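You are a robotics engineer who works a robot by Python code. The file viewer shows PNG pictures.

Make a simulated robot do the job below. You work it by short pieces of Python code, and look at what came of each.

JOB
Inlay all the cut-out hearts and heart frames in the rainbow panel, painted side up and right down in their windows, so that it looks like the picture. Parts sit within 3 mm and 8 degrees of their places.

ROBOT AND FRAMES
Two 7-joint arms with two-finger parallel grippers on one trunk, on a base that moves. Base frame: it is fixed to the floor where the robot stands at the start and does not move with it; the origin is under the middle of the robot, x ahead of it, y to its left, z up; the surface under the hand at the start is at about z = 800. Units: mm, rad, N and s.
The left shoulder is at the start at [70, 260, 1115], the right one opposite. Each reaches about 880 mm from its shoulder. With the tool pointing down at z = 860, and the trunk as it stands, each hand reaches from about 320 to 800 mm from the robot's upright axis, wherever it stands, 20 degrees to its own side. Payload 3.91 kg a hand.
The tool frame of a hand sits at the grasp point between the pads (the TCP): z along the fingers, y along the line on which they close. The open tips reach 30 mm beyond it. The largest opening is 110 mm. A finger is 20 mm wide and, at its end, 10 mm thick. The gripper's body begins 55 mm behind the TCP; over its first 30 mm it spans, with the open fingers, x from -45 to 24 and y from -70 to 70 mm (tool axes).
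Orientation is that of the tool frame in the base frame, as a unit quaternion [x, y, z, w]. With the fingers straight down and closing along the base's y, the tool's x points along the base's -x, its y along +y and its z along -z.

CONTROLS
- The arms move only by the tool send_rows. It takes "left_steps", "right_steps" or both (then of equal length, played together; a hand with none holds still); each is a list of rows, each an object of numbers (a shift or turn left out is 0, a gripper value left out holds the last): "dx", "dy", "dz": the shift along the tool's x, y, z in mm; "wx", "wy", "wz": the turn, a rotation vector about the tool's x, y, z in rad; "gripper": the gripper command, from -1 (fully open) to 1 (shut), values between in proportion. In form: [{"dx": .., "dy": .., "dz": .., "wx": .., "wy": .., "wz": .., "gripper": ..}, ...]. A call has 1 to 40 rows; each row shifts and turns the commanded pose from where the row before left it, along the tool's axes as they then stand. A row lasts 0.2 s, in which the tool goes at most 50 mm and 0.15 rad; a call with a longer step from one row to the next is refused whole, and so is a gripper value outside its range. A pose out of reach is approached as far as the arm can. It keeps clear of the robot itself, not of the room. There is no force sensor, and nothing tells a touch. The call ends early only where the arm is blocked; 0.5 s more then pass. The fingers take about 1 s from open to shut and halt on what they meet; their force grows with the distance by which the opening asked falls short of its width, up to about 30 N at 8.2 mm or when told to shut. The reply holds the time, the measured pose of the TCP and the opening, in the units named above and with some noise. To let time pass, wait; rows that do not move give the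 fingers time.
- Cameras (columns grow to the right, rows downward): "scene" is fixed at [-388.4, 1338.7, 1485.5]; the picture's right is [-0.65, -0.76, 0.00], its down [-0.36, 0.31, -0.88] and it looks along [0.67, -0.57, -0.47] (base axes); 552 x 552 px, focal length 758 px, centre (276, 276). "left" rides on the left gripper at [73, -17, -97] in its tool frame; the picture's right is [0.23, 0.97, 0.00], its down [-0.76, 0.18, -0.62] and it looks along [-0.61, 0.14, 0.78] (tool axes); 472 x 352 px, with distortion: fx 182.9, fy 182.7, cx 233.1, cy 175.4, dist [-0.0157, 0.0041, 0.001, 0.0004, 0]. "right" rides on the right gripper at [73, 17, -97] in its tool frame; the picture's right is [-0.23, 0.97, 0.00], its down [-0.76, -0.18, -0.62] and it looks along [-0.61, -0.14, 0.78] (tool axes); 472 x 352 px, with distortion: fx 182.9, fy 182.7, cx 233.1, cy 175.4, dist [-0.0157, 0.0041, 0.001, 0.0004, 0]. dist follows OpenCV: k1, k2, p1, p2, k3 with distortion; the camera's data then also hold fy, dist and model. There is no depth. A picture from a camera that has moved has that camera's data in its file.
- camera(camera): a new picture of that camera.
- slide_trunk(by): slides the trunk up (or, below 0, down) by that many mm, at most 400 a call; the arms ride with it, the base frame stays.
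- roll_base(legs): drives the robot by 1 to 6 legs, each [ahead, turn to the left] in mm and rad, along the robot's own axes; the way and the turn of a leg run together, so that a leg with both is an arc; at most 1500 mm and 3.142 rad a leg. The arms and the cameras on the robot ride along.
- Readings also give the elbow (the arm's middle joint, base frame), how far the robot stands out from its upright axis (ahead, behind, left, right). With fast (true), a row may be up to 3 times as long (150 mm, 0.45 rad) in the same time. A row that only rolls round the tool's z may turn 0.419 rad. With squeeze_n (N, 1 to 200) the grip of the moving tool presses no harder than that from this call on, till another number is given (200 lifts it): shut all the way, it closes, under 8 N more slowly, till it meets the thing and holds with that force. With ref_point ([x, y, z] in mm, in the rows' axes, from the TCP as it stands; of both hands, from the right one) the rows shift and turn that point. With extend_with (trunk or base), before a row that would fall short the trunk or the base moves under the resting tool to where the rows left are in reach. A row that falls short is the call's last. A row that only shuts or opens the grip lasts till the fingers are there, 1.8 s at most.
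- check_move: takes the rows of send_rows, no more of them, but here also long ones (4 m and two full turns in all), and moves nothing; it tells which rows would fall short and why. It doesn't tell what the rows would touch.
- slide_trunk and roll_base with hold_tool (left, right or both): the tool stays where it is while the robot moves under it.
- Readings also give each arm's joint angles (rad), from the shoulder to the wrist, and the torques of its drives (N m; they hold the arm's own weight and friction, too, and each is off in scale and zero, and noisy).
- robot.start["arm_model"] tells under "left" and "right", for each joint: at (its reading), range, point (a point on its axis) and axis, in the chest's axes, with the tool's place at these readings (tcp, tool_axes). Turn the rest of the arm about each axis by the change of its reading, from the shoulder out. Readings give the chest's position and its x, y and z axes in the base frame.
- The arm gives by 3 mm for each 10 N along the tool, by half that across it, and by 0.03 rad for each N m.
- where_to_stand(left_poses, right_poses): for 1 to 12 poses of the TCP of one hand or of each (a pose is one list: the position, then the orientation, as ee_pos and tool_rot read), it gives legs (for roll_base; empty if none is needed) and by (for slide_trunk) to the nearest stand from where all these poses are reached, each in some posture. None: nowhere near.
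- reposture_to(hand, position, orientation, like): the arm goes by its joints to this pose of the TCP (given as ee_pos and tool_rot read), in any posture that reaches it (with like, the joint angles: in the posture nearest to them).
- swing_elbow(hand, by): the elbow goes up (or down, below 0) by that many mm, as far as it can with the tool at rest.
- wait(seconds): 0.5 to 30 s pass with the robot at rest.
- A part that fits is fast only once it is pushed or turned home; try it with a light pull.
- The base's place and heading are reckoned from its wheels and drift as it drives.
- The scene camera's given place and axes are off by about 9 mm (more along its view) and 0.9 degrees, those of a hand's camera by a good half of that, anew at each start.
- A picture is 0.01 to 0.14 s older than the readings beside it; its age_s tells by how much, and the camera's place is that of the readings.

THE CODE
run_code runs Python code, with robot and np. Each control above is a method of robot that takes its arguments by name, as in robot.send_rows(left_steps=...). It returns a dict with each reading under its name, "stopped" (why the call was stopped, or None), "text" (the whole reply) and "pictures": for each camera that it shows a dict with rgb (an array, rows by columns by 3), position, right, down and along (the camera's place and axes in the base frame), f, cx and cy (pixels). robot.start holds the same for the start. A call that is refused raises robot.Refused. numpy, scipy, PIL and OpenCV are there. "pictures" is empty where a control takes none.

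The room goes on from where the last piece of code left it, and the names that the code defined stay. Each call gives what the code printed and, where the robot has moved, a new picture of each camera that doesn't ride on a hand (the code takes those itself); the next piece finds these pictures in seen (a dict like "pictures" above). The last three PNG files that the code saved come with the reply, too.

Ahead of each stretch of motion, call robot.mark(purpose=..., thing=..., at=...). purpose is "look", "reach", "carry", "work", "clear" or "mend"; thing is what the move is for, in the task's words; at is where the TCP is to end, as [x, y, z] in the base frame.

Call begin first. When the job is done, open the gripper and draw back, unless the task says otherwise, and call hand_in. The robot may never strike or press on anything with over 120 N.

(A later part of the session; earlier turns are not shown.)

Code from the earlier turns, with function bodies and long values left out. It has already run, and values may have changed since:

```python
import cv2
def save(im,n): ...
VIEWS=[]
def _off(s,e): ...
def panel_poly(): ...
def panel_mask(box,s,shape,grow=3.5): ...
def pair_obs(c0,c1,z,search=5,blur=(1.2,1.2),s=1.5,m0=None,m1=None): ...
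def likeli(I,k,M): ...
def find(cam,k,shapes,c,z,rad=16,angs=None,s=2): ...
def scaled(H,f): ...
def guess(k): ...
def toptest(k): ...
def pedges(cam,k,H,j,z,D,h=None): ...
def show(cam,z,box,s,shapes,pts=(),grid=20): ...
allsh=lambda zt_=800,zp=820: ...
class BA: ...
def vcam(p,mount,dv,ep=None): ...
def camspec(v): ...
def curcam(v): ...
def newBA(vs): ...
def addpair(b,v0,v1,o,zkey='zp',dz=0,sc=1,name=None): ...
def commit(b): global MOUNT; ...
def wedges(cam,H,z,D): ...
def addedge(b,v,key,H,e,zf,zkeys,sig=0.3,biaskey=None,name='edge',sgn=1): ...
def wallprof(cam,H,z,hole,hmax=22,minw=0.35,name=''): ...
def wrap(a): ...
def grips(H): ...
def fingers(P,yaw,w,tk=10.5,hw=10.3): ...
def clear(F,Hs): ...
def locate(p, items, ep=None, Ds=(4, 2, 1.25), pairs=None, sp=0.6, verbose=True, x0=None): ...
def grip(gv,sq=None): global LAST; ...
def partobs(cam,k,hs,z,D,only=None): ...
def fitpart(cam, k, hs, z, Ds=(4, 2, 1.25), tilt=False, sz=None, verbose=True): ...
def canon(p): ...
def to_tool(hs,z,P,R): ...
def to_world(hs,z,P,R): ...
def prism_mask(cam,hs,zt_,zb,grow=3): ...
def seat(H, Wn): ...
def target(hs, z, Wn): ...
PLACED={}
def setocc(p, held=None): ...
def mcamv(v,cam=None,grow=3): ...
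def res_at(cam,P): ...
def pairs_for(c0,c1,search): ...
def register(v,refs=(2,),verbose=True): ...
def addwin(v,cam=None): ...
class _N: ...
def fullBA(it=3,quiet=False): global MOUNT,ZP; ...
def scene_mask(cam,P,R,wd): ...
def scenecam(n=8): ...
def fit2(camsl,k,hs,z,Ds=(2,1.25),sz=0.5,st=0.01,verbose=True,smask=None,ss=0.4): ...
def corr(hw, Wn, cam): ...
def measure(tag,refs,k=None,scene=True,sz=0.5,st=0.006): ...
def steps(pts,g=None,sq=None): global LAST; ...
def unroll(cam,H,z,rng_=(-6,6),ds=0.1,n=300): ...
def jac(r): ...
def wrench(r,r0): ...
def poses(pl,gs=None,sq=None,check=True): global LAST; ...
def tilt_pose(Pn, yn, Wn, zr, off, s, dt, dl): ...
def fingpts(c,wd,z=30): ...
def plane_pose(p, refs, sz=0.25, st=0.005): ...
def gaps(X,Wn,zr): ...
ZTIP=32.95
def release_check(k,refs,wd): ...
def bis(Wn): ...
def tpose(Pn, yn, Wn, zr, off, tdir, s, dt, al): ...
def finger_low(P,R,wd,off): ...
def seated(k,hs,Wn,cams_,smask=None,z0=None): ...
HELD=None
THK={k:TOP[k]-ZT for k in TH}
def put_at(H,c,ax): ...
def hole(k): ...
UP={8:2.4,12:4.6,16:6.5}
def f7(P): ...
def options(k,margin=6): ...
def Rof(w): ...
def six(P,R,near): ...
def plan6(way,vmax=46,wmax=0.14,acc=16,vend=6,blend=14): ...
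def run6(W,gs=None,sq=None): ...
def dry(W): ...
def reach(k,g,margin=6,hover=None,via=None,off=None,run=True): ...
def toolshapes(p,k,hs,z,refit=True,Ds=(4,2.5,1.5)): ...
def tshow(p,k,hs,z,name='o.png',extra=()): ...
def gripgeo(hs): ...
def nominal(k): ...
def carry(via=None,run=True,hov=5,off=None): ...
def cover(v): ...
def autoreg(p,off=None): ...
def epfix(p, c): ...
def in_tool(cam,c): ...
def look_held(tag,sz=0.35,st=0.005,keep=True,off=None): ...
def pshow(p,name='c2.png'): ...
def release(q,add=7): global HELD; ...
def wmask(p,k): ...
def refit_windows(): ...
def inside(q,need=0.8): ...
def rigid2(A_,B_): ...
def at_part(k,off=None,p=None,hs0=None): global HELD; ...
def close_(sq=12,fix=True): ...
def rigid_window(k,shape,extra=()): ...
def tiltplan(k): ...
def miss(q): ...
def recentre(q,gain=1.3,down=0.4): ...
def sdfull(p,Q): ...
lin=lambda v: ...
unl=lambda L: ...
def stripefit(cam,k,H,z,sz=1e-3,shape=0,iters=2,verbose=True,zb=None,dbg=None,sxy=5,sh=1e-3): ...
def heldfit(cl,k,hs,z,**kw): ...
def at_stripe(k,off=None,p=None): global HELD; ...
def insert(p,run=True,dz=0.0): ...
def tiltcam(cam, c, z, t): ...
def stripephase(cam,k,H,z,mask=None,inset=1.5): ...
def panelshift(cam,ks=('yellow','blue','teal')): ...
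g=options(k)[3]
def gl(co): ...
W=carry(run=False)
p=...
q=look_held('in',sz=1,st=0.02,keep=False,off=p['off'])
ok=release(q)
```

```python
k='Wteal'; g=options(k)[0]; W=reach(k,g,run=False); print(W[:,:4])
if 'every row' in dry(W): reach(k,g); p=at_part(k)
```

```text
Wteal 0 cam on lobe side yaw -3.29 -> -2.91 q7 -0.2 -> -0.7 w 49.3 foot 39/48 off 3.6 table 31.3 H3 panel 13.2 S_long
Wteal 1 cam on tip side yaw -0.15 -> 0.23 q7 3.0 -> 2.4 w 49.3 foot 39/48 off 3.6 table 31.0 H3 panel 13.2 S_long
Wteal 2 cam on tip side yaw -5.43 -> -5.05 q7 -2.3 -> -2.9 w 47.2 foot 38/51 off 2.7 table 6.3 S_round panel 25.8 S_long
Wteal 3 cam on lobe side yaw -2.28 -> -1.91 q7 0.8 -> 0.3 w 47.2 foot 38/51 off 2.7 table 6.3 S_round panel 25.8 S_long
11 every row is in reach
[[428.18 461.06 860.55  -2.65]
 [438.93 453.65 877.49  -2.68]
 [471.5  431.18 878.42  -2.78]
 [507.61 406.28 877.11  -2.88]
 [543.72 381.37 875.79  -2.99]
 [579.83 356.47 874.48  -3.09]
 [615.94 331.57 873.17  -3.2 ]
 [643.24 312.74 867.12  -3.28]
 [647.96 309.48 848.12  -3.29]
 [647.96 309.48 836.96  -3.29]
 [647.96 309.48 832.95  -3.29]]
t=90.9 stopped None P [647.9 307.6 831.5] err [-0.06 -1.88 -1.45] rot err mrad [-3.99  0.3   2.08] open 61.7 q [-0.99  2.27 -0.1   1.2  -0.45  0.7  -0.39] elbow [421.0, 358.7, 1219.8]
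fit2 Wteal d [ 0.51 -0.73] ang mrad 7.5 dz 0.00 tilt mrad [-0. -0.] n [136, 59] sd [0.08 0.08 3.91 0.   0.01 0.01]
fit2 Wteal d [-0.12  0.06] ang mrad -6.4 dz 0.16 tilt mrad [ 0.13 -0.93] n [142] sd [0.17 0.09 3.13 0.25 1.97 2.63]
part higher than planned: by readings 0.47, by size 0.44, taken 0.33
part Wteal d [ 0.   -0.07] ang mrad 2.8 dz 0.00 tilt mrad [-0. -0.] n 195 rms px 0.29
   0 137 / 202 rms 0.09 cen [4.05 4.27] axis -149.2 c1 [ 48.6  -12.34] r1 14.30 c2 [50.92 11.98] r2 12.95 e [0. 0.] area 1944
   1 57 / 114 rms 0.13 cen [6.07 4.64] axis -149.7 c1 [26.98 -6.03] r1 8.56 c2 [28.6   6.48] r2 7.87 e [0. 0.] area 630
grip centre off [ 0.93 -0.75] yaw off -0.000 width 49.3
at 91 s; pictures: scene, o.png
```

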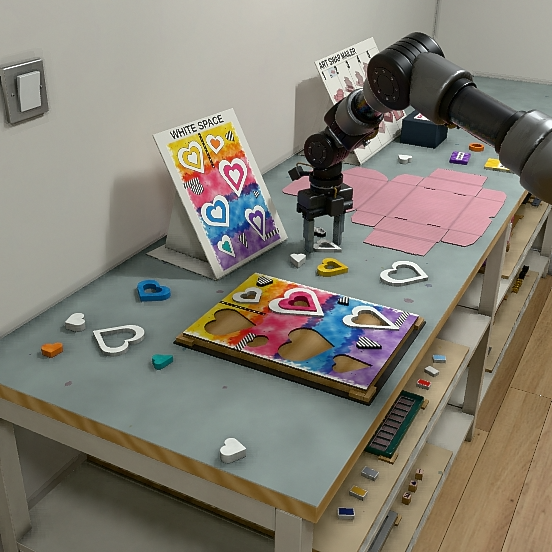

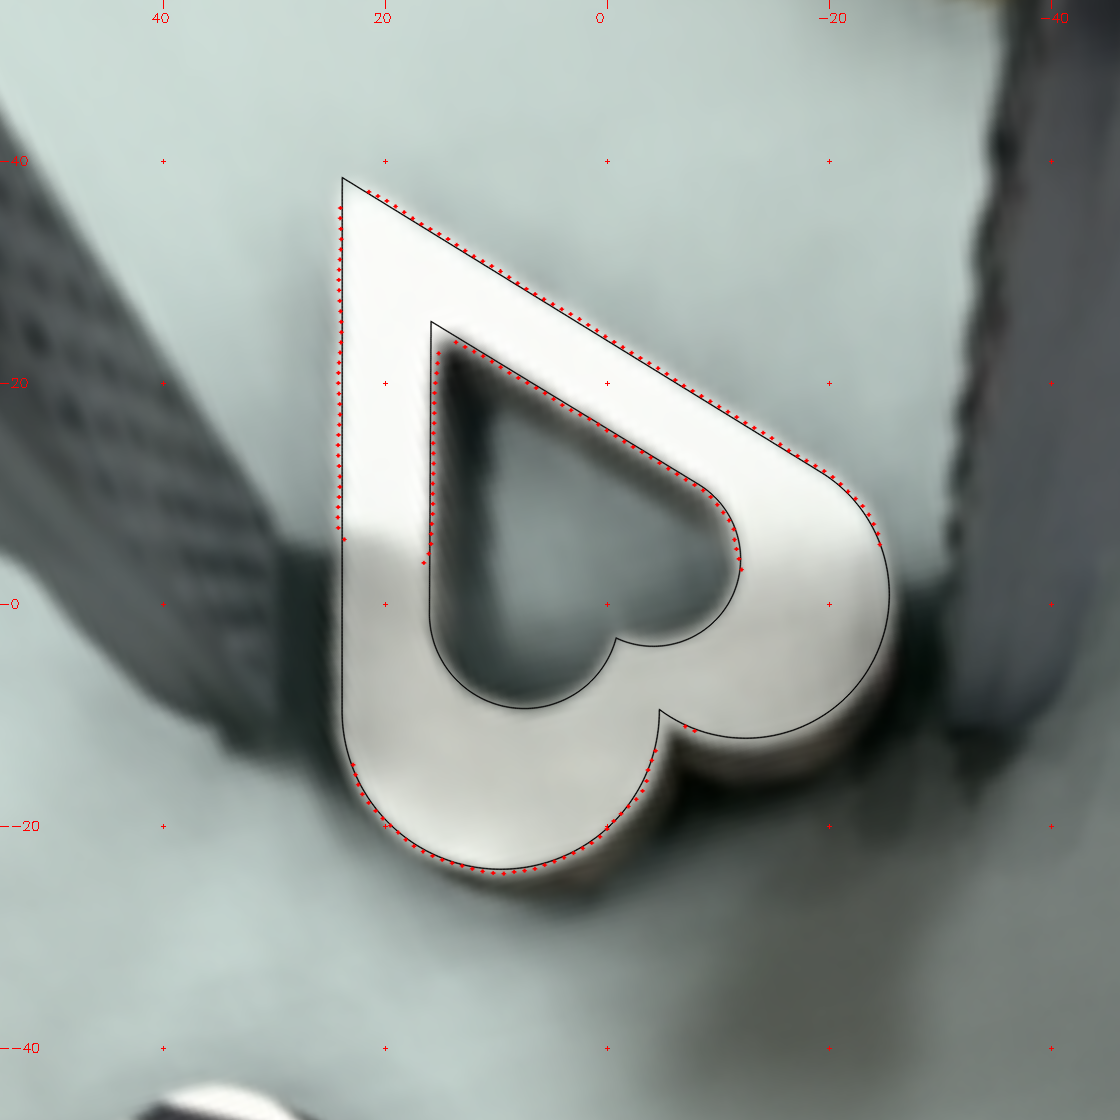

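```python
pW=p; p=close_(); HELD['yaw1']=g['yaw']+g['a']; W=carry(run=False); print(W[:,:4])
save(cv2.resize(pW['rgb'],None,fx=2.5,fy=2.5,interpolation=cv2.INTER_CUBIC),'c.png')
if 'every row' in dry(W) and abs(HELD['w']-48.8)<2: carry(); p=look_held('hover'); pshow(p); insert(p,run=False)
```

```text
t=92.4 stopped None P [648.1 307.8 831.7] err [ 0.14 -1.68 -1.25] rot err mrad [-3.99  0.3   2.08] open 48.9 q [-0.99  2.27 -0.1   1.2  -0.45  0.7  -0.39] elbow [421.0, 358.7, 1219.8]
fit2 Wteal d [ 0.65 -0.22] ang mrad 8.5 dz 0.34 tilt mrad [1.29 0.2 ] n [100, 70] sd [0.17 0.09 3.22 0.28 3.62 2.87]
grip centre off [1.63 0.25] yaw off 0.009 width 49.3
fingertips above underside 1.73
play 0.61 rms 0.16 {'al': np.float64(0.059397165975310875), 'd1': 2.0, 'd2': np.float64(0.9346825165542512), 's0': 1.8276743734533891, 'sc': np.float64(-1.0622997215348398), 'b': array([-0.75, -0.67])}
15 every row is in reach
[[647.96 309.48 842.47  -3.29]
 [647.78 309.64 867.85  -3.29]
 [619.62 332.64 880.24  -3.26]
 [584.28 361.5  880.04  -3.23]
 [548.95 390.37 879.85  -3.19]
 [513.61 419.24 879.65  -3.16]
 [478.27 448.11 879.45  -3.12]
 [442.94 476.97 879.25  -3.09]
 [407.6  505.84 879.06  -3.05]
 [372.26 534.71 878.86  -3.01]
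 [336.93 563.58 878.66  -2.98]
 [309.51 585.98 878.25  -2.95]
 [292.92 599.53 874.01  -2.94]
 [290.32 601.65 863.77  -2.93]
 [290.32 601.65 859.61  -2.93]]
play 0.61 rms 0.16 {'al': np.float64(0.059397165975310875), 'd1': 2.0, 'd2': np.float64(0.9346825165542512), 's0': 1.8276743734533891, 'sc': np.float64(-1.0622997215348398), 'b': array([-0.75, -0.67])}
t=95.7 stopped None P [289.  602.1 858.8] err [-1.32  0.45 -0.81] rot err mrad [0.4  8.24 1.64] open 48.9 q [ 0.41  2.4  -1.76  2.31 -0.28 -0.02 -0.62] elbow [206.2, 607.4, 1347.4]
reg 52 {'prior': (6, 1.77), 'pair39': (50, 1.16), 'pair23': (42, 0.59), 'pair2': (56, 0.73)} dv [ 2.35 -0.62  0.82 -2.21 -0.98 -1.83] sd [0.06 0.05 0.1  0.54 0.77 0.44] true-cmd [ 1.35 -1.34 -0.3 ] [-0.48  5.91 -1.17]
fit2 Wteal d [-0.41 -0.06] ang mrad -5.4 dz 0.71 tilt mrad [-2.59 -1.09] n [99, 74, 65, 29] sd [0.09 0.09 3.16 0.15 4.99 4.43]
gap   [ 1.24  1.71  1.65  1.6  -0.11 -1.46 -0.81  0.42 -1.25 -0.95  1.    1.77  1.59  1.41]
depth [-5.78 -6.46 -7.14 -7.83 -8.56 -9.24 -9.3  -8.99 -9.39 -9.35 -8.66 -7.92 -7.19 -6.46]
offset at the part [ 1.12 -1.34 -0.17] yaw -0.0012
fingers over rim [3.63 1.33 0.68 0.68 0.68 0.74 0.8  0.8 ]
at 96 s; pictures: scene, c.png, c2.png
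```

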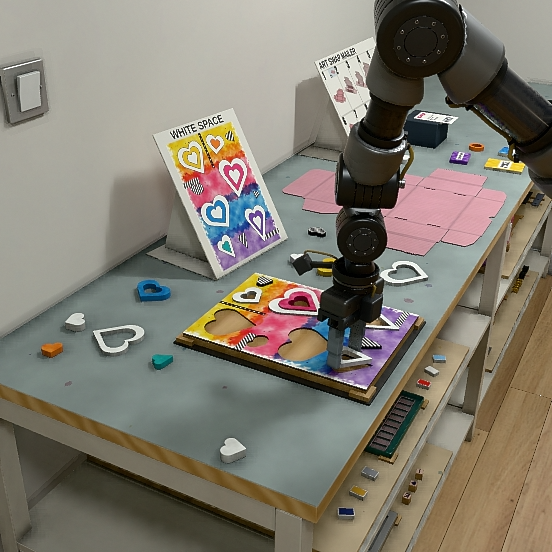

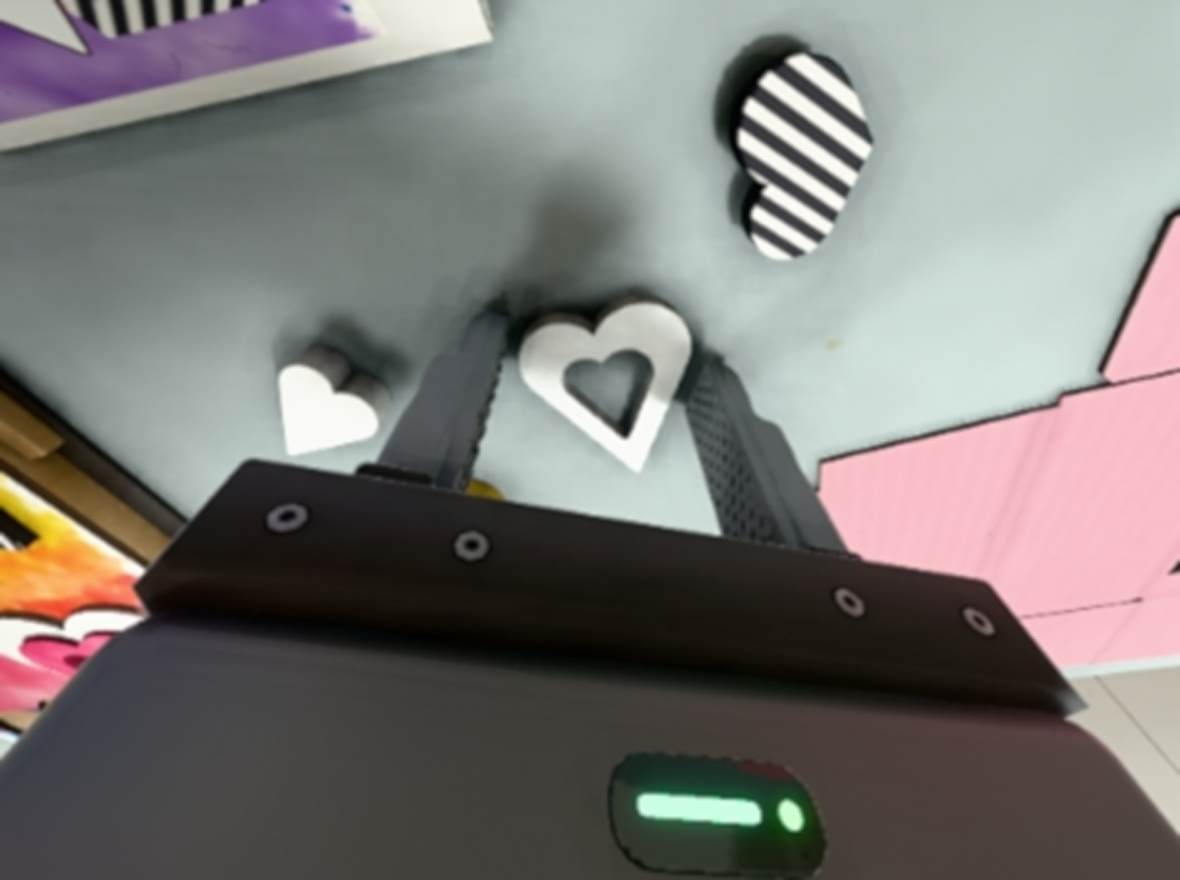

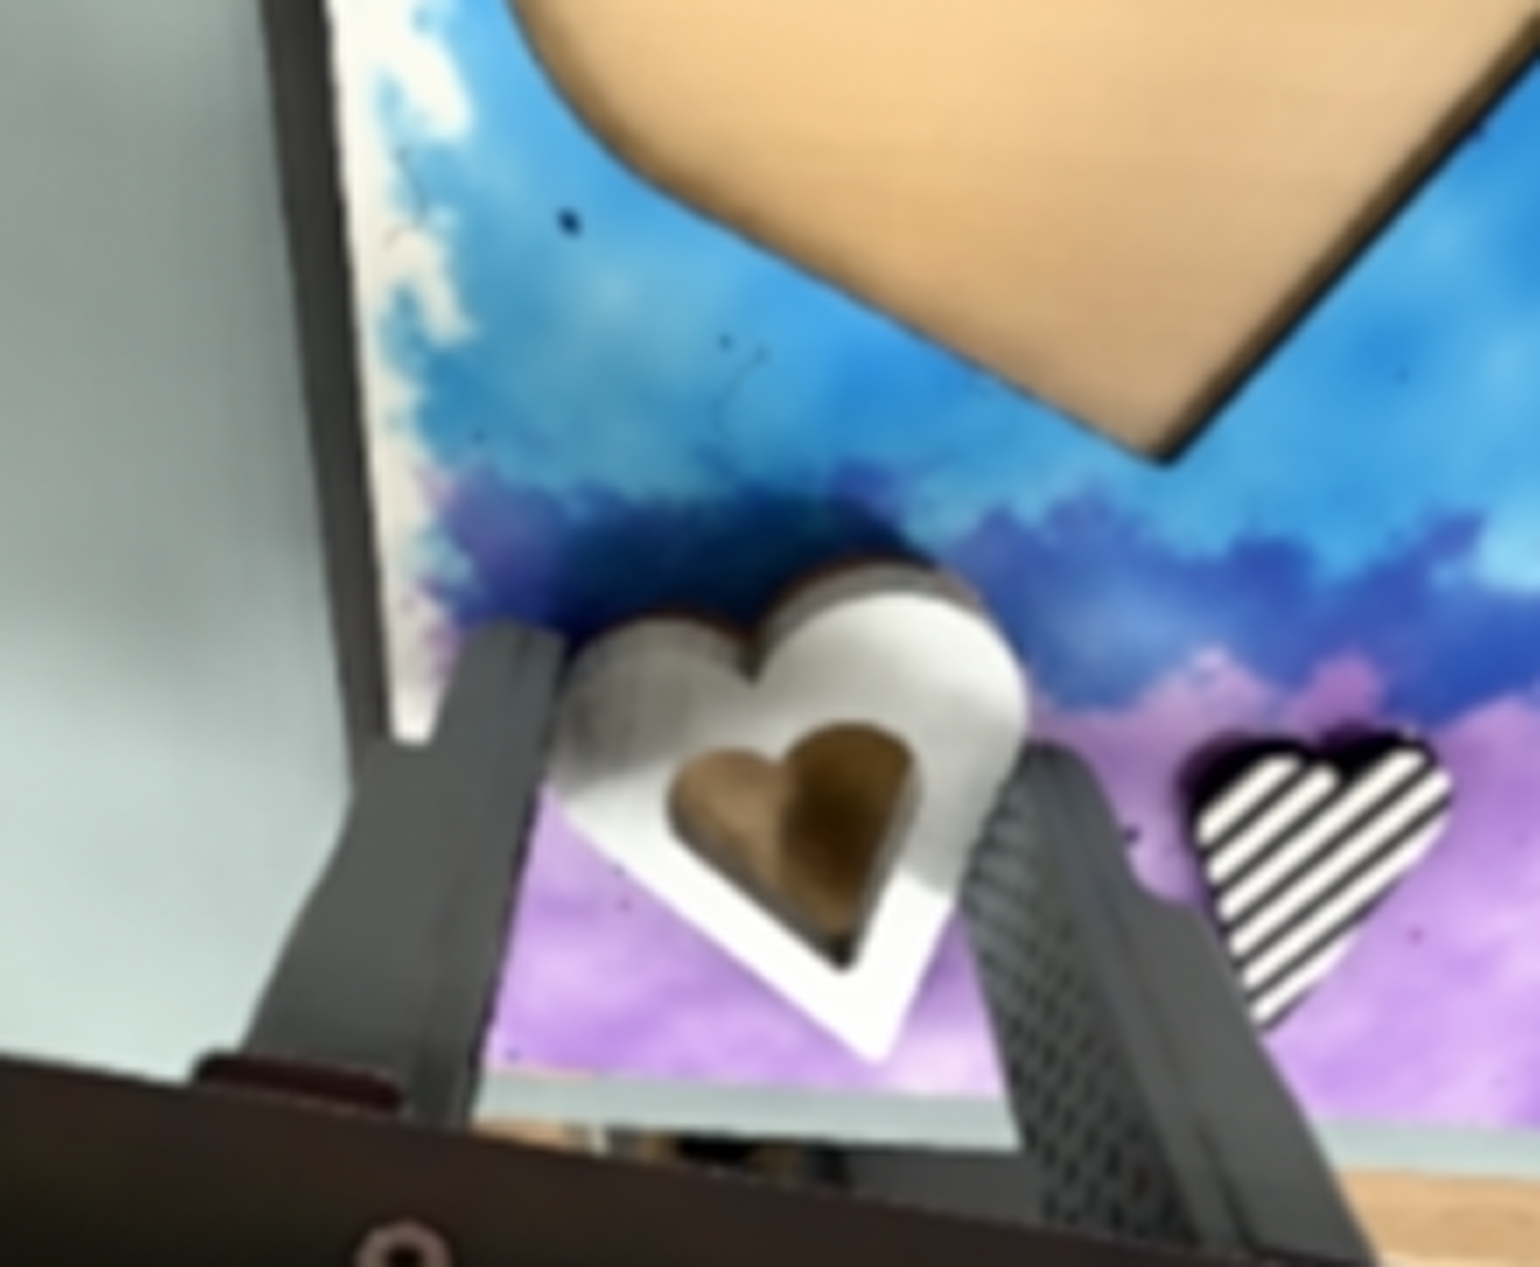

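```python
c=p['c']; sc=p['scene']; sm=scene_mask(sc,c['P'],c['R'],p['open'])
hs_,x,obs=fit2([canon(p),in_tool(sc,c)],k,HELD['hs'],HELD['z'],sz=3,st=0.01,smask=sm)
hs2,x2,obs=fit2([canon(p)],k,HELD['hs'],HELD['z'],sz=3,st=0.002)
print('up',THK[k]-HELD['z']-ZTIP, THK[k], tiltplan(k))
```

```text
fit2 Wteal d [-0.03 -0.02] ang mrad 0.0 dz 0.07 tilt mrad [-5.19 -0.97] n [99, 74, 65, 29] sd [0.1  0.1  3.17 0.17 6.35 6.39]
fit2 Wteal d [0.14 0.04] ang mrad 0.4 dz -0.25 tilt mrad [-0.3  -0.38] n [99, 74] sd [0.16 0.09 3.23 0.25 2.02 2.06]
up 1.023861302621313 7.455602434941966 {'al': np.float64(0.028213653838272637), 'd1': 0.9499999999999991, 'd2': np.float64(0.22386130262131299), 's0': 1.8276743734533891, 'sc': np.float64(-1.0622997215348398), 'b': array([-0.75, -0.67])}
at 96 s; pictures: none, as the robot has not moved
```

```python
def insert(p,run=True,dz=0.0,lim=0.45,**ov):
    k=HELD['k']; Wn,zr=hole(k); Pn,yn,cl,sd_=nominal(k); t=dict(tiltplan(k),**ov); off=p['off']; al,d1,d2,s0,sc=t['al'],t['d1'],t['d2']+dz,t['s0'],t['sc']
    seq=[(s0,-2.0,al),(s0,0.3,al),(s0,d1,al),(0.4*s0,d1,al),(sc,d1,al),(sc,(d1+min(d1,d2))/2,al*0.5),(sc,min(d1,d2),0),(sc*0.35,d2,0)]
    pl=[tpose(Pn-off,yn-p['yoff'],Wn,zr,off,t['b'],*q) for q in seq]; fl=[finger_low(*q,HELD['w'],off)-zr for q in pl]; print('fingers over rim',np.array(fl))
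    if min(fl)<lim: raise RuntimeError('fingers low')
    if run: poses(pl)
insert(p,lim=0.15,al=0.059,d1=1.8,d2=0.8); q=look_held('in',sz=1,st=0.02,keep=False,off=p['off']); print(inside(q)); pshow(q)
```

```text
fingers over rim [4.29 1.99 0.49 0.49 0.49 0.36 0.22 0.22]
t=97.5 stopped None P [289.1 599.6 849.6] err [-0.84 -1.93 -0.72] rot err mrad [-1.55 -4.2  -3.1 ] open 48.9 q [ 0.42  2.37 -1.77  2.27 -0.27  0.04 -0.62] elbow [210.9, 610.5, 1338.6]
reg 53 {'prior': (6, 0.82), 'pair39': (48, 0.87), 'pair23': (38, 0.66), 'pair2': (52, 0.62)} dv [ 2.64  0.23  0.46  0.69 -1.07 -0.5 ] sd [0.06 0.05 0.08 0.57 0.72 0.47] true-cmd [ 1.72 -1.3  -0.23] [-0.05 -4.84 -2.59]
fit2 Wteal d [0.46 0.22] ang mrad 0.7 dz -0.68 tilt mrad [ 1.49 -7.75] n [99, 71, 69, 34] sd [0.1  0.1  3.23 0.17 6.89 7.29]
gap   [-0.02  0.08  0.18  0.28 -0.    0.28  1.27  2.44  0.84  1.14  1.    0.85  0.8   0.75]
depth [1.8  1.75 1.7  1.66 1.6  1.5  1.44 1.45 1.38 1.34 1.39 1.49 1.6  1.7 ]
offset at the part [ 1.83 -1.25 -0.33] yaw -0.0026
True
at 97 s; pictures: scene, c2.png
```

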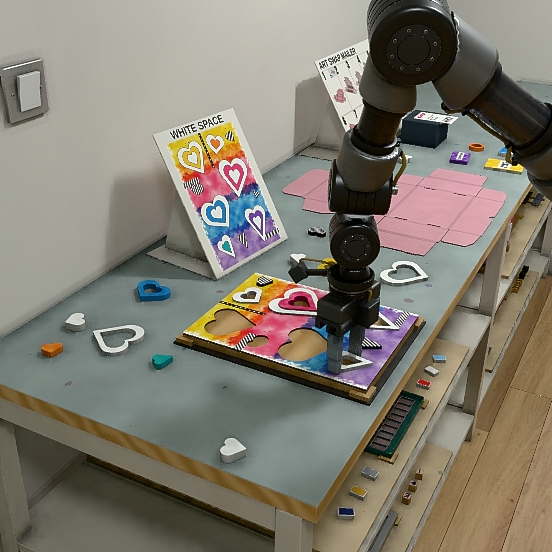

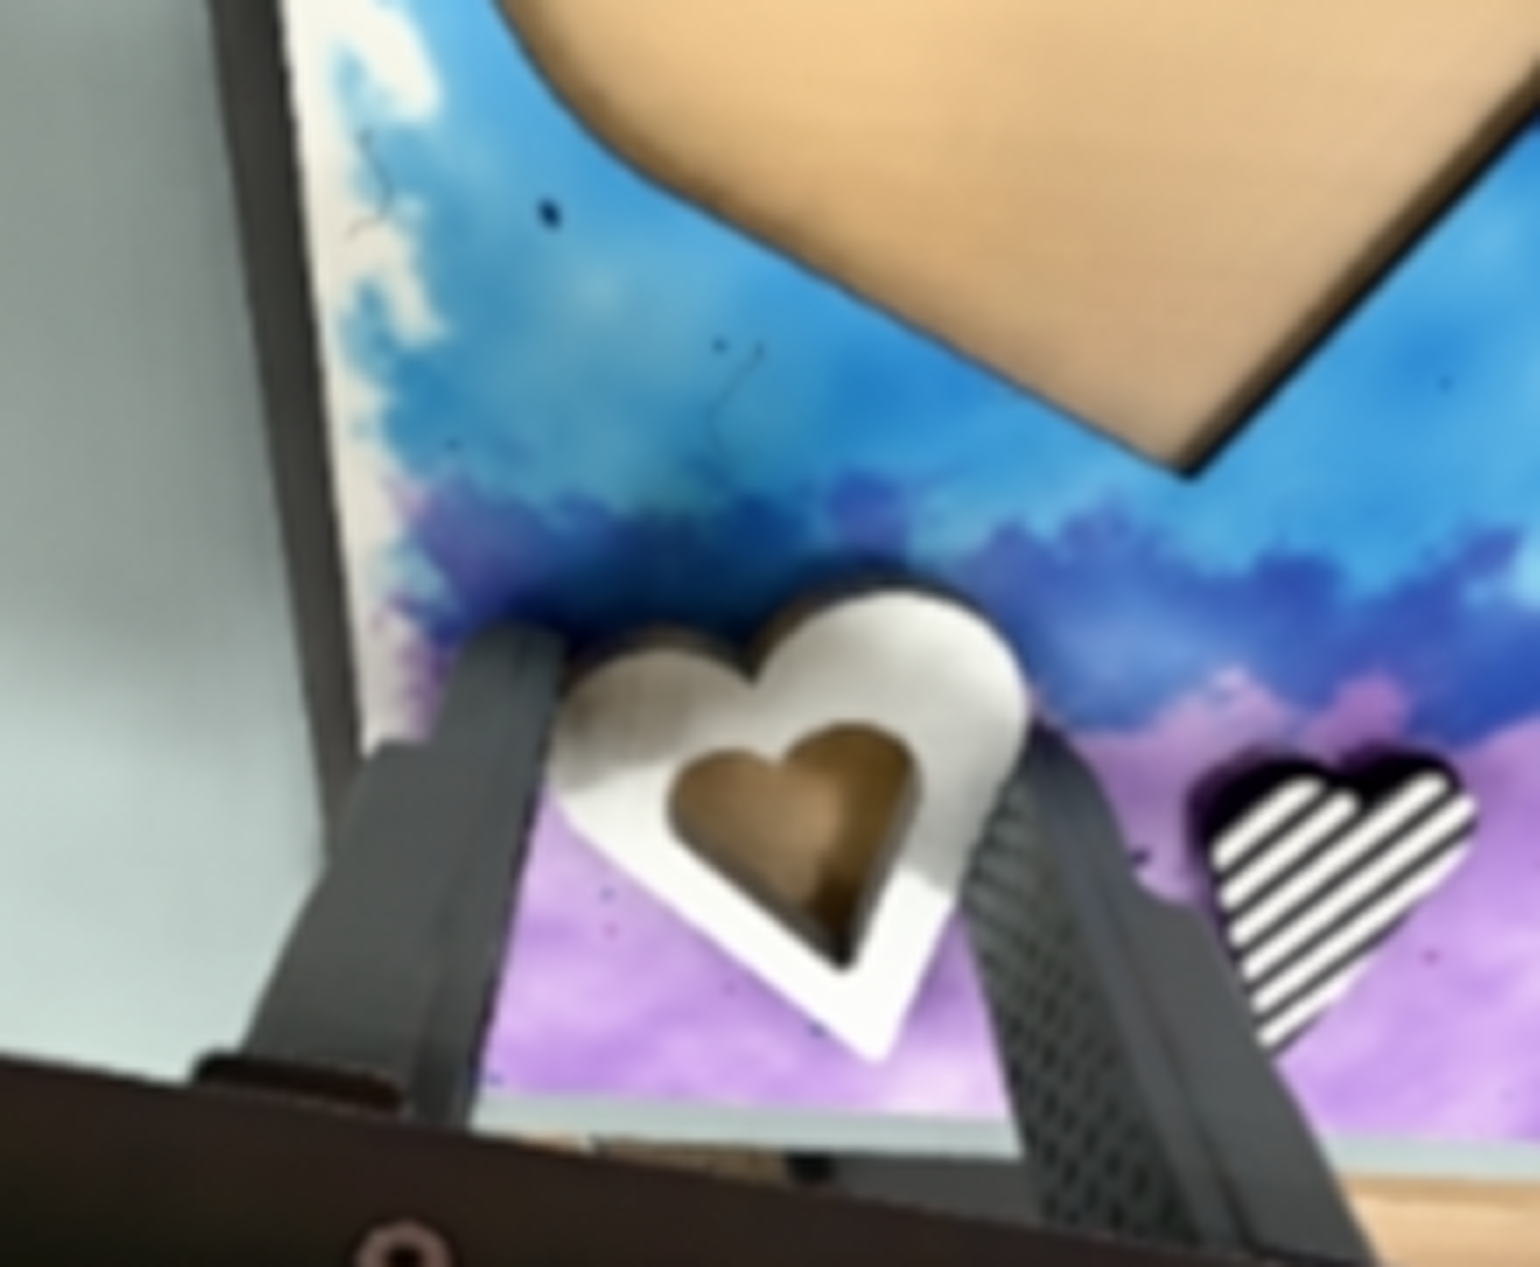

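```python
ok=release(q); print(ok); refit_windows(); options('teal'); options('Wblue')
```

```text
t=98.2 stopped None P [289.3 599.7 849.5] err [-0.64 -1.83 -0.82] rot err mrad [ 0.44 -3.98 -3.1 ] open 55.7 q [ 0.42  2.37 -1.77  2.27 -0.27  0.04 -0.62] elbow [212.4, 609.9, 1342.6]
reg 54 {'prior': (6, 0.44), 'pair39': (46, 1.07), 'pair23': (38, 0.55), 'pair2': (48, 0.71)} dv [ 2.7   0.23  0.1  -1.13  0.41 -0.2 ] sd [0.06 0.05 0.08 0.54 0.73 0.48] true-cmd [ 1.98 -1.16 -0.69] [-0.44 -3.19 -2.25]
fit2 Wteal d [ 0.11 -0.48] ang mrad 0.6 dz 0.13 tilt mrad [ 2.52 -0.71] n [111, 79, 71, 40] sd [0.08 0.1  3.08 0.18 8.34 6.11]
Wteal top against its seated height: mean 0.13 min 0.08 max 0.21 least gap -0.03
True
teal 0 cam on lobe side yaw -2.36 -> -2.93 q7 0.1 -> -0.8 w 26.1 foot 20/24 off 1.7 table 50.8 Wyellow panel 21.3 S_long
teal 1 cam on tip side yaw 0.78 -> 0.21 q7 3.2 -> 2.4 w 26.1 foot 20/24 off 1.7 table 51.1 Wyellow panel 21.3 S_long
teal 2 cam on tip side yaw -4.48 -> -5.05 q7 -2.0 -> -2.9 w 24.6 foot 20/27 off 1.2 table 38.5 Wyellow panel 24.2 S_long
teal 3 cam on lobe side yaw -1.34 -> -1.91 q7 1.1 -> 0.3 w 24.6 foot 20/27 off 1.2 table 38.5 Wyellow panel 24.3 S_long
Wblue 0 cam on lobe side yaw -3.59 -> -3.32 q7 -0.5 -> -1.0 w 90.9 foot 19/51 off -10.2 table 51.4 yellow panel 30.4 S_long
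Wblue 1 cam on tip side yaw -0.45 -> -0.18 q7 2.6 -> 2.2 w 90.9 foot 19/51 off -10.2 table 51.8 yellow panel 30.1 S_long
Wblue 2 cam on tip side yaw -4.98 -> -4.72 q7 -1.9 -> -2.3 w 80.9 foot 17/57 off -17.6 table 99.0  panel 6.3 Wteal
Wblue 3 cam on lobe side yaw -1.84 -> -1.58 q7 1.3 -> 0.8 w 80.9 foot 17/57 off -17.6 table 99.0  panel 6.3 Wteal
at 98 s; pictures: scene, c2.png
```

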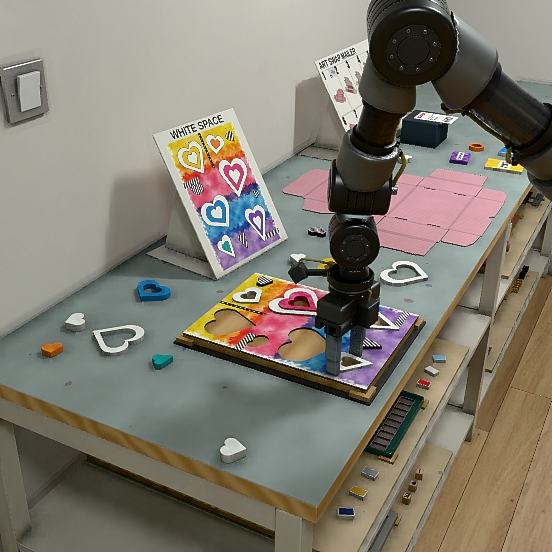

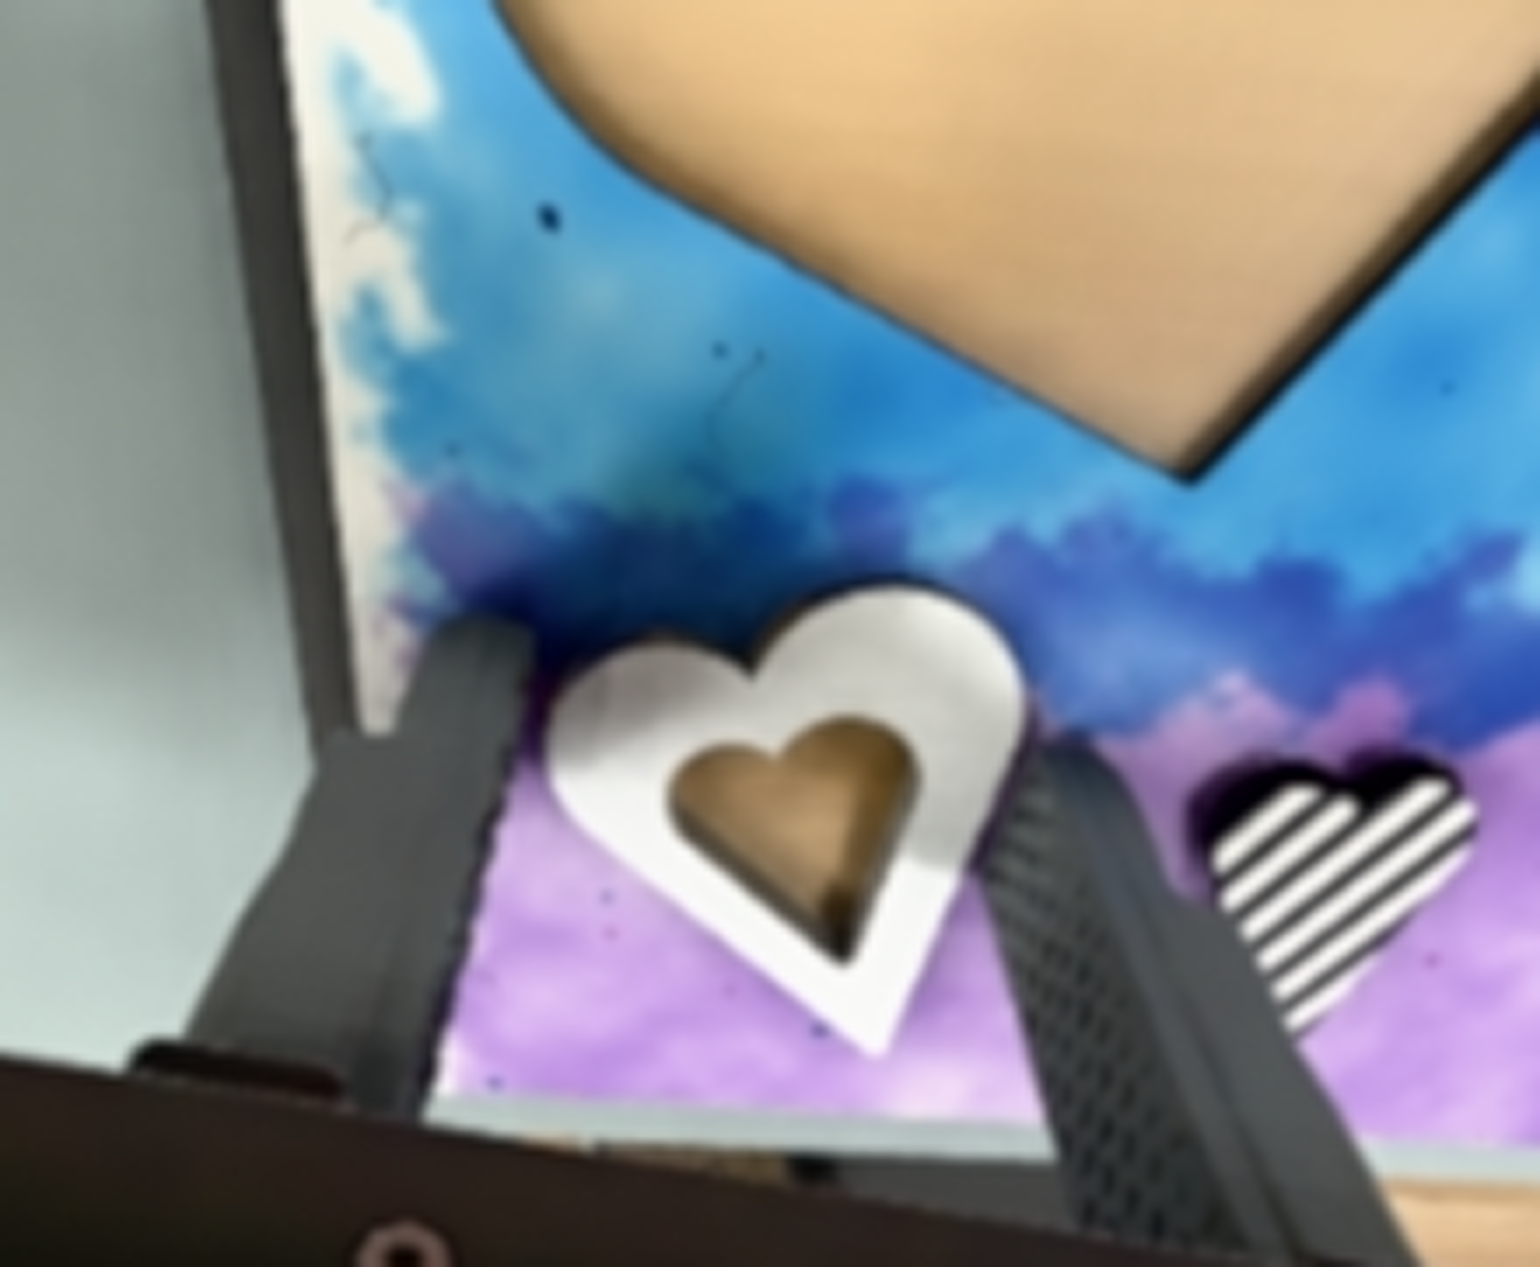

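```python
UP[8]=2.9
k='teal'; g=options(k)[0]; W=reach(k,g,run=False); print(W[:,:4])
if 'every row' in dry(W): reach(k,g); p=at_part(k); print(seat(HELD['hs'][0],hole(k)[0]))
```

```text
teal 0 cam on lobe side yaw -2.36 -> -2.93 q7 0.1 -> -0.8 w 26.1 foot 20/24 off 1.7 table 50.8 Wyellow panel 21.3 S_long
teal 1 cam on tip side yaw 0.78 -> 0.21 q7 3.2 -> 2.4 w 26.1 foot 20/24 off 1.7 table 51.1 Wyellow panel 21.3 S_long
teal 2 cam on tip side yaw -4.48 -> -5.05 q7 -2.0 -> -2.9 w 24.6 foot 20/27 off 1.2 table 38.5 Wyellow panel 24.2 S_long
teal 3 cam on lobe side yaw -1.34 -> -1.91 q7 1.1 -> 0.3 w 24.6 foot 20/27 off 1.2 table 38.5 Wyellow panel 24.3 S_long
12 every row is in reach
[[289.94 601.53 859.03  -2.92]
 [297.25 609.08 876.76  -2.9 ]
 [323.33 636.04 878.69  -2.83]
 [352.33 666.01 877.56  -2.75]
 [381.33 695.98 876.43  -2.67]
 [410.32 725.95 875.29  -2.6 ]
 [439.32 755.92 874.16  -2.52]
 [468.31 785.89 873.02  -2.44]
 [490.25 808.56 867.31  -2.38]
 [494.49 812.94 849.57  -2.37]
 [494.49 812.94 838.96  -2.37]
 [494.49 812.94 835.15  -2.37]]
t=101.0 stopped None P [495.7 812.9 835.2] err [ 1.21 -0.04  0.05] rot err mrad [-3.36  2.95 -2.33] open 37.8 q [ 0.59  1.88 -1.98  0.88 -0.33  0.92 -0.3 ] elbow [306.1, 625.7, 1182.3]
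fit2 teal d [ 0.76 -0.27] ang mrad 7.8 dz 0.00 tilt mrad [0. 0.] n [91] sd [ 0.13  0.11 10.8   0.    0.01  0.01]
fit2 teal d [0.16 0.15] ang mrad -2.9 dz -0.48 tilt mrad [-0.1  -0.37] n [93] sd [0.32 0.12 7.71 0.55 2.   2.09]
part higher than planned: by readings 0.50, by size -0.18, taken 0.24
part teal d [ 0.23 -0.01] ang mrad 9.6 dz 0.00 tilt mrad [0. 0.] n 89 rms px 0.34
   0 83 / 106 rms 0.14 cen [2.37 2.36] axis -148.2 c1 [25.25 -6.28] r1 8.25 c2 [26.96  6.16] r2 7.16 e [0. 0.] area 570
grip centre off [ 1.   -0.21] yaw off -0.012 width 26.8
(array([284.28, 590.76]), np.float64(-2.9339122721990947), np.float64(0.5901877118162395), np.float64(0.13911120126800874))
at 101 s; pictures: scene, o.png
```

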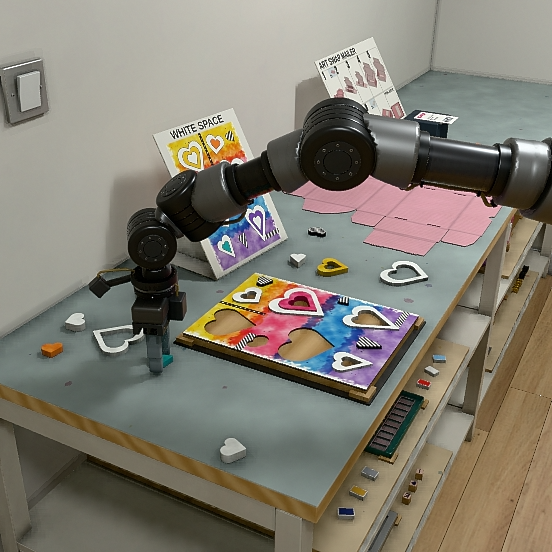

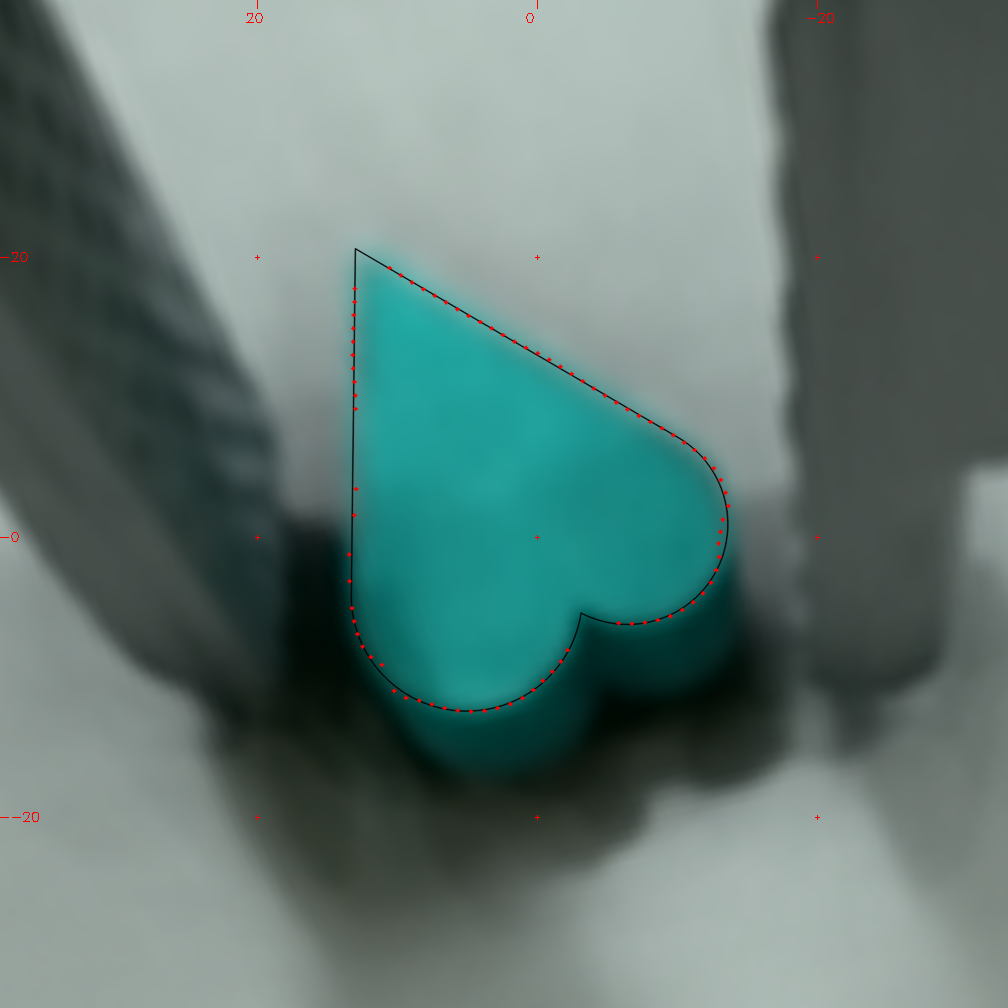

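```python
pT=p; p=close_(); HELD['yaw1']=g['yaw']+g['a']; W=carry(run=False); print(W[:,:4])
save(cv2.resize(pT['rgb'],None,fx=2.5,fy=2.5,interpolation=cv2.INTER_CUBIC),'c.png')
if 'every row' in dry(W) and abs(HELD['w']-26.2)<2: carry(); p=look_held('hover'); pshow(p); insert(p,run=False)
```

```text
t=102.1 stopped None P [495.4 811.8 834.6] err [ 0.91 -1.14 -0.55] rot err mrad [-3.36  2.95 -2.33] open 26.2 q [ 0.59  1.88 -1.98  0.89 -0.33  0.92 -0.3 ] elbow [306.1, 625.7, 1182.3]
fit2 teal d [0.18 0.03] ang mrad -15.1 dz 0.12 tilt mrad [ 0.45 -0.2 ] n [40] sd [ 0.25  0.16 11.51  0.41  3.09  3.02]
grip centre off [1.14 0.55] yaw off -0.015 width 26.8
fingertips above underside 4.24
play 0.59 rms 0.14 {'al': 0.13, 'd1': 2.4, 'd2': np.float64(3.4399503539311214), 's0': 1.8285640953241664, 'sc': np.float64(-1.0626951534774074), 'b': array([-0.74, -0.67])}
12 every row is in reach
[[494.49 812.94 844.    -2.37]
 [494.49 812.94 867.61  -2.37]
 [472.78 790.45 882.29  -2.43]
 [443.31 759.94 882.11  -2.51]
 [413.85 729.43 881.83  -2.59]
 [384.38 698.91 881.55  -2.67]
 [354.91 668.4  881.27  -2.75]
 [325.45 637.88 880.99  -2.82]
 [302.58 614.2  880.6   -2.89]
 [288.51 599.63 878.03  -2.92]
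 [284.86 595.85 870.12  -2.93]
 [284.86 595.85 866.25  -2.93]]
play 0.59 rms 0.14 {'al': 0.13, 'd1': 2.4, 'd2': np.float64(3.4399503539311214), 's0': 1.8285640953241664, 'sc': np.float64(-1.0626951534774074), 'b': array([-0.74, -0.67])}
t=104.9 stopped None P [284.6 594.8 865.7] err [-0.26 -1.05 -0.55] rot err mrad [-2.55  0.85  1.56] open 26.2 q [ 0.41  2.42 -1.75  2.38 -0.27 -0.14 -0.61] elbow [200.3, 604.3, 1355.2]
reg 57 {'prior': (6, 0.81), 'pair54': (78, 0.63), 'pair39': (50, 0.97), 'pair2': (58, 0.55)} dv [ 2.52  0.28  0.15 -1.04 -1.23 -0.49] sd [0.05 0.04 0.09 0.5  0.7  0.31] true-cmd [ 2.42 -1.4  -0.48] [-3.53  0.36  0.76]
fit2 teal d [0.26 0.71] ang mrad -10.6 dz -0.06 tilt mrad [-0.7   0.42] n [34] sd [ 0.23  0.27 13.02  0.37  5.13  5.05]
gap   [ 0.9   0.61  0.32  0.04 -1.28 -1.73 -0.88  0.08 -1.37  0.03  2.19  2.76  2.71  2.66]
depth [-4.83 -5.65 -6.48 -7.31 -8.2  -8.98 -9.06 -8.73 -9.1  -8.91 -8.06 -7.22 -6.41 -5.59]
offset at the part [ 2.41 -1.54 -0.45] yaw 0.0008
fingers over rim [7.17 4.87 2.77 2.77 2.77 2.35 1.9  0.8 ]
at 105 s; pictures: scene, c.png, c2.png
```

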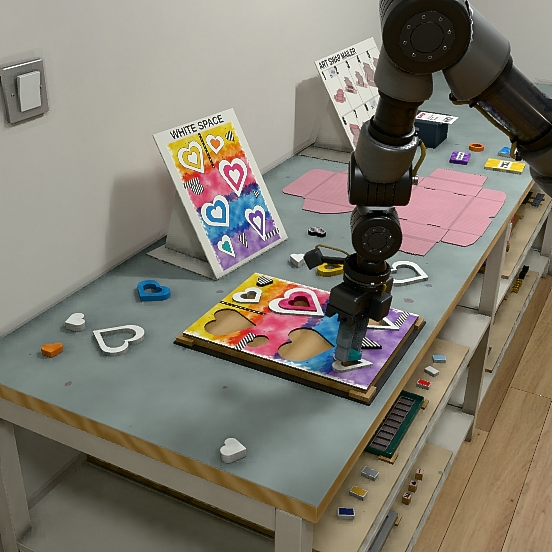

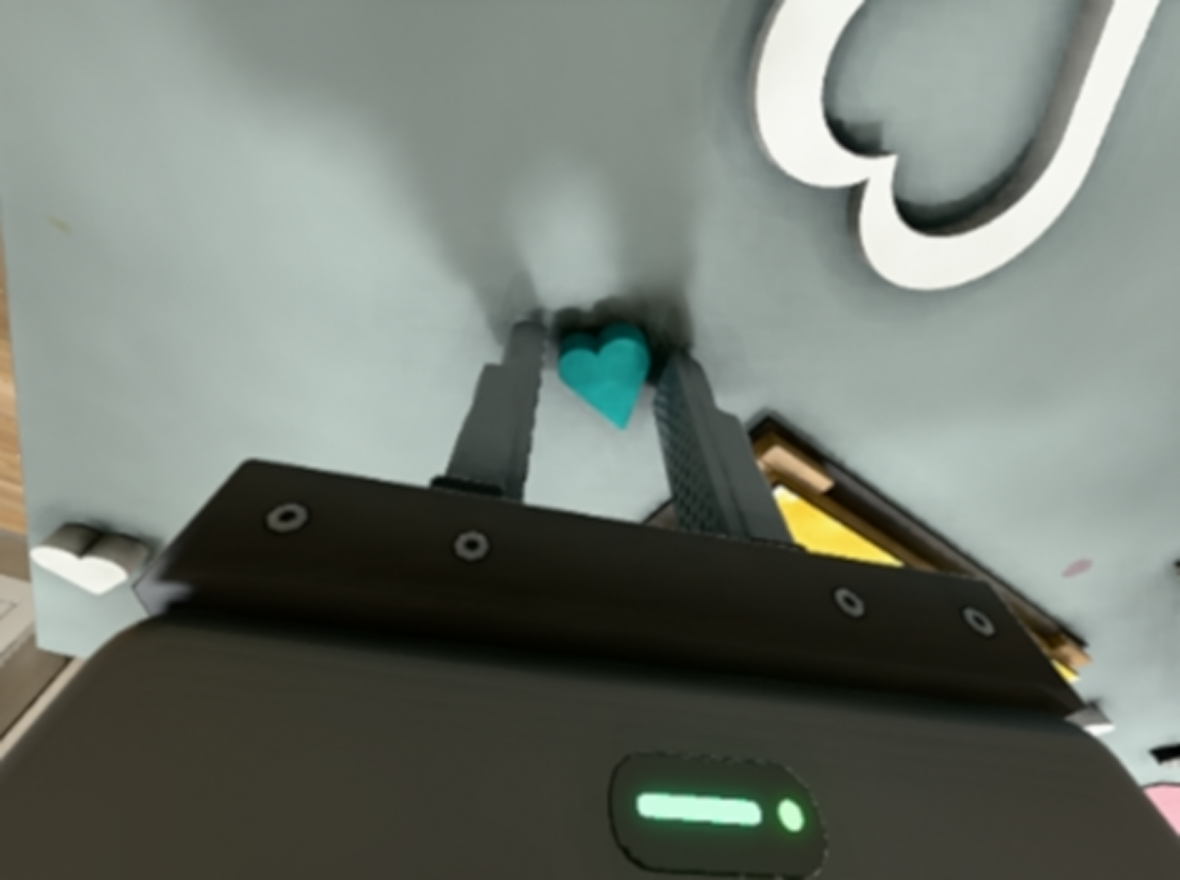

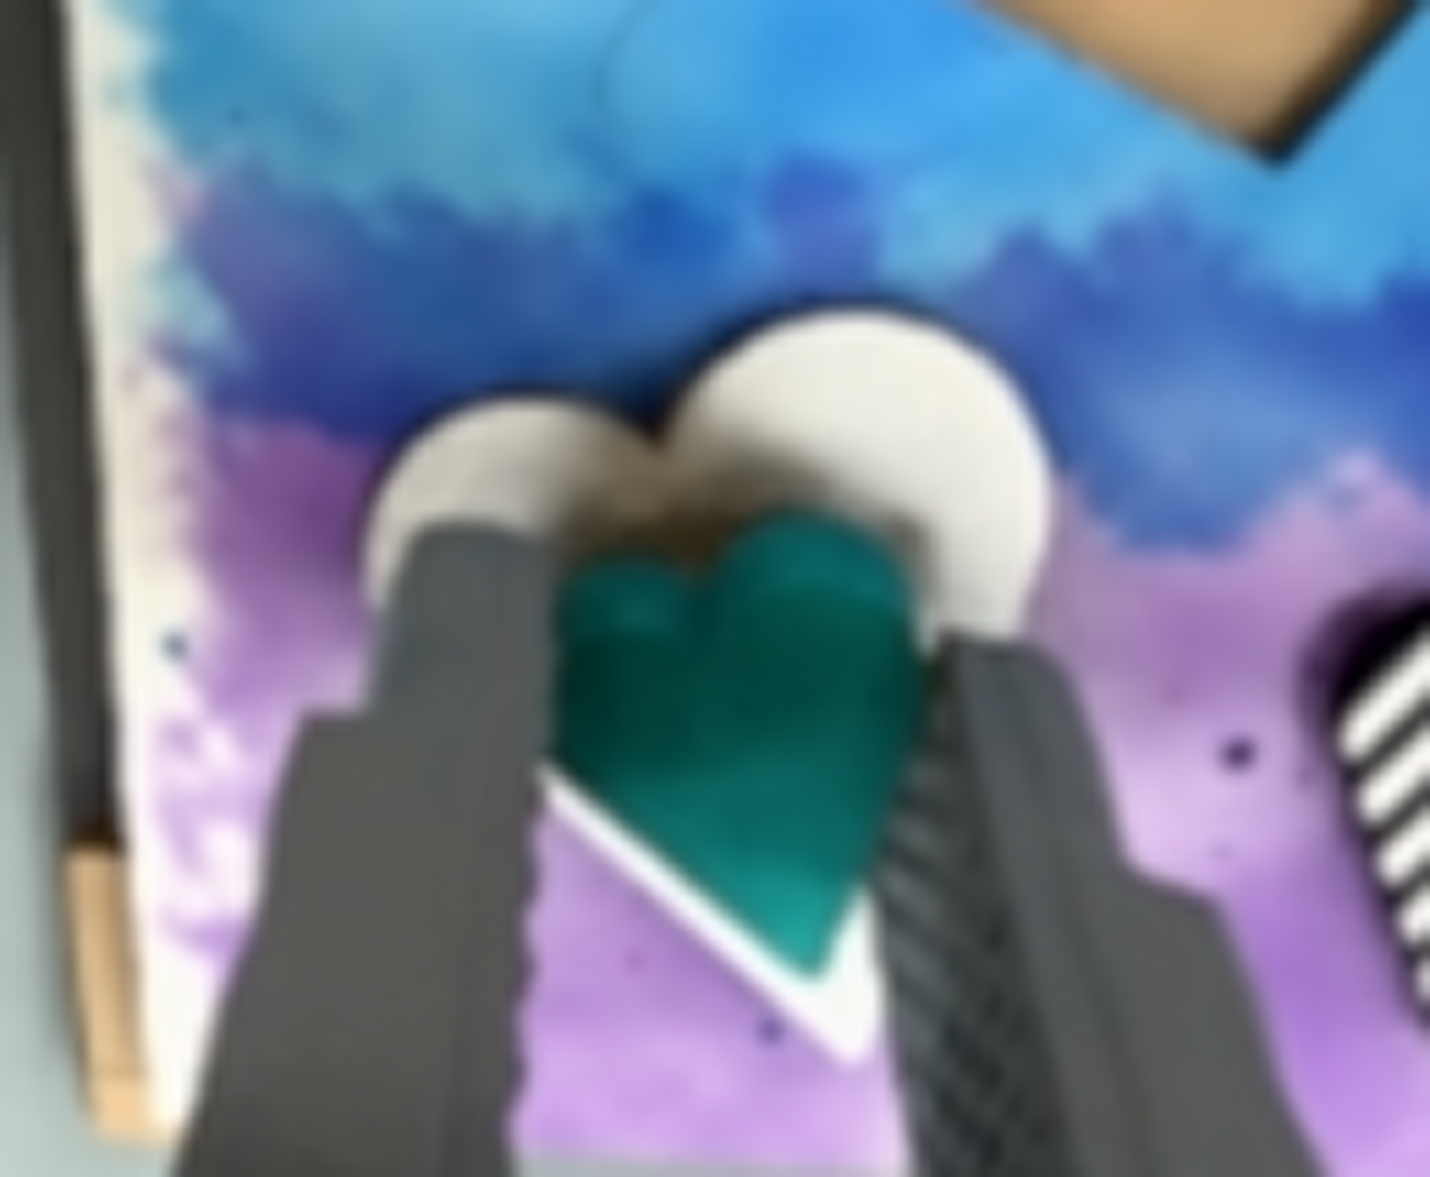

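```python
Hh=HELD['hs'][0]; Hg=Hh.moved(-np.array([0.26,0.71]),0.0106); zg_=HELD['z']
box=(-24,28,-26,26)
save(np.hstack([show(canon(v),zg_,box,13,[(Hg,zg_,(255,0,0)),(Hg,zg_-THK[k],(255,255,0))],[]) for v in (VIEWS[-2],VIEWS[-1])]),'o.png')
```

```text
at 105 s; pictures: o.png
```

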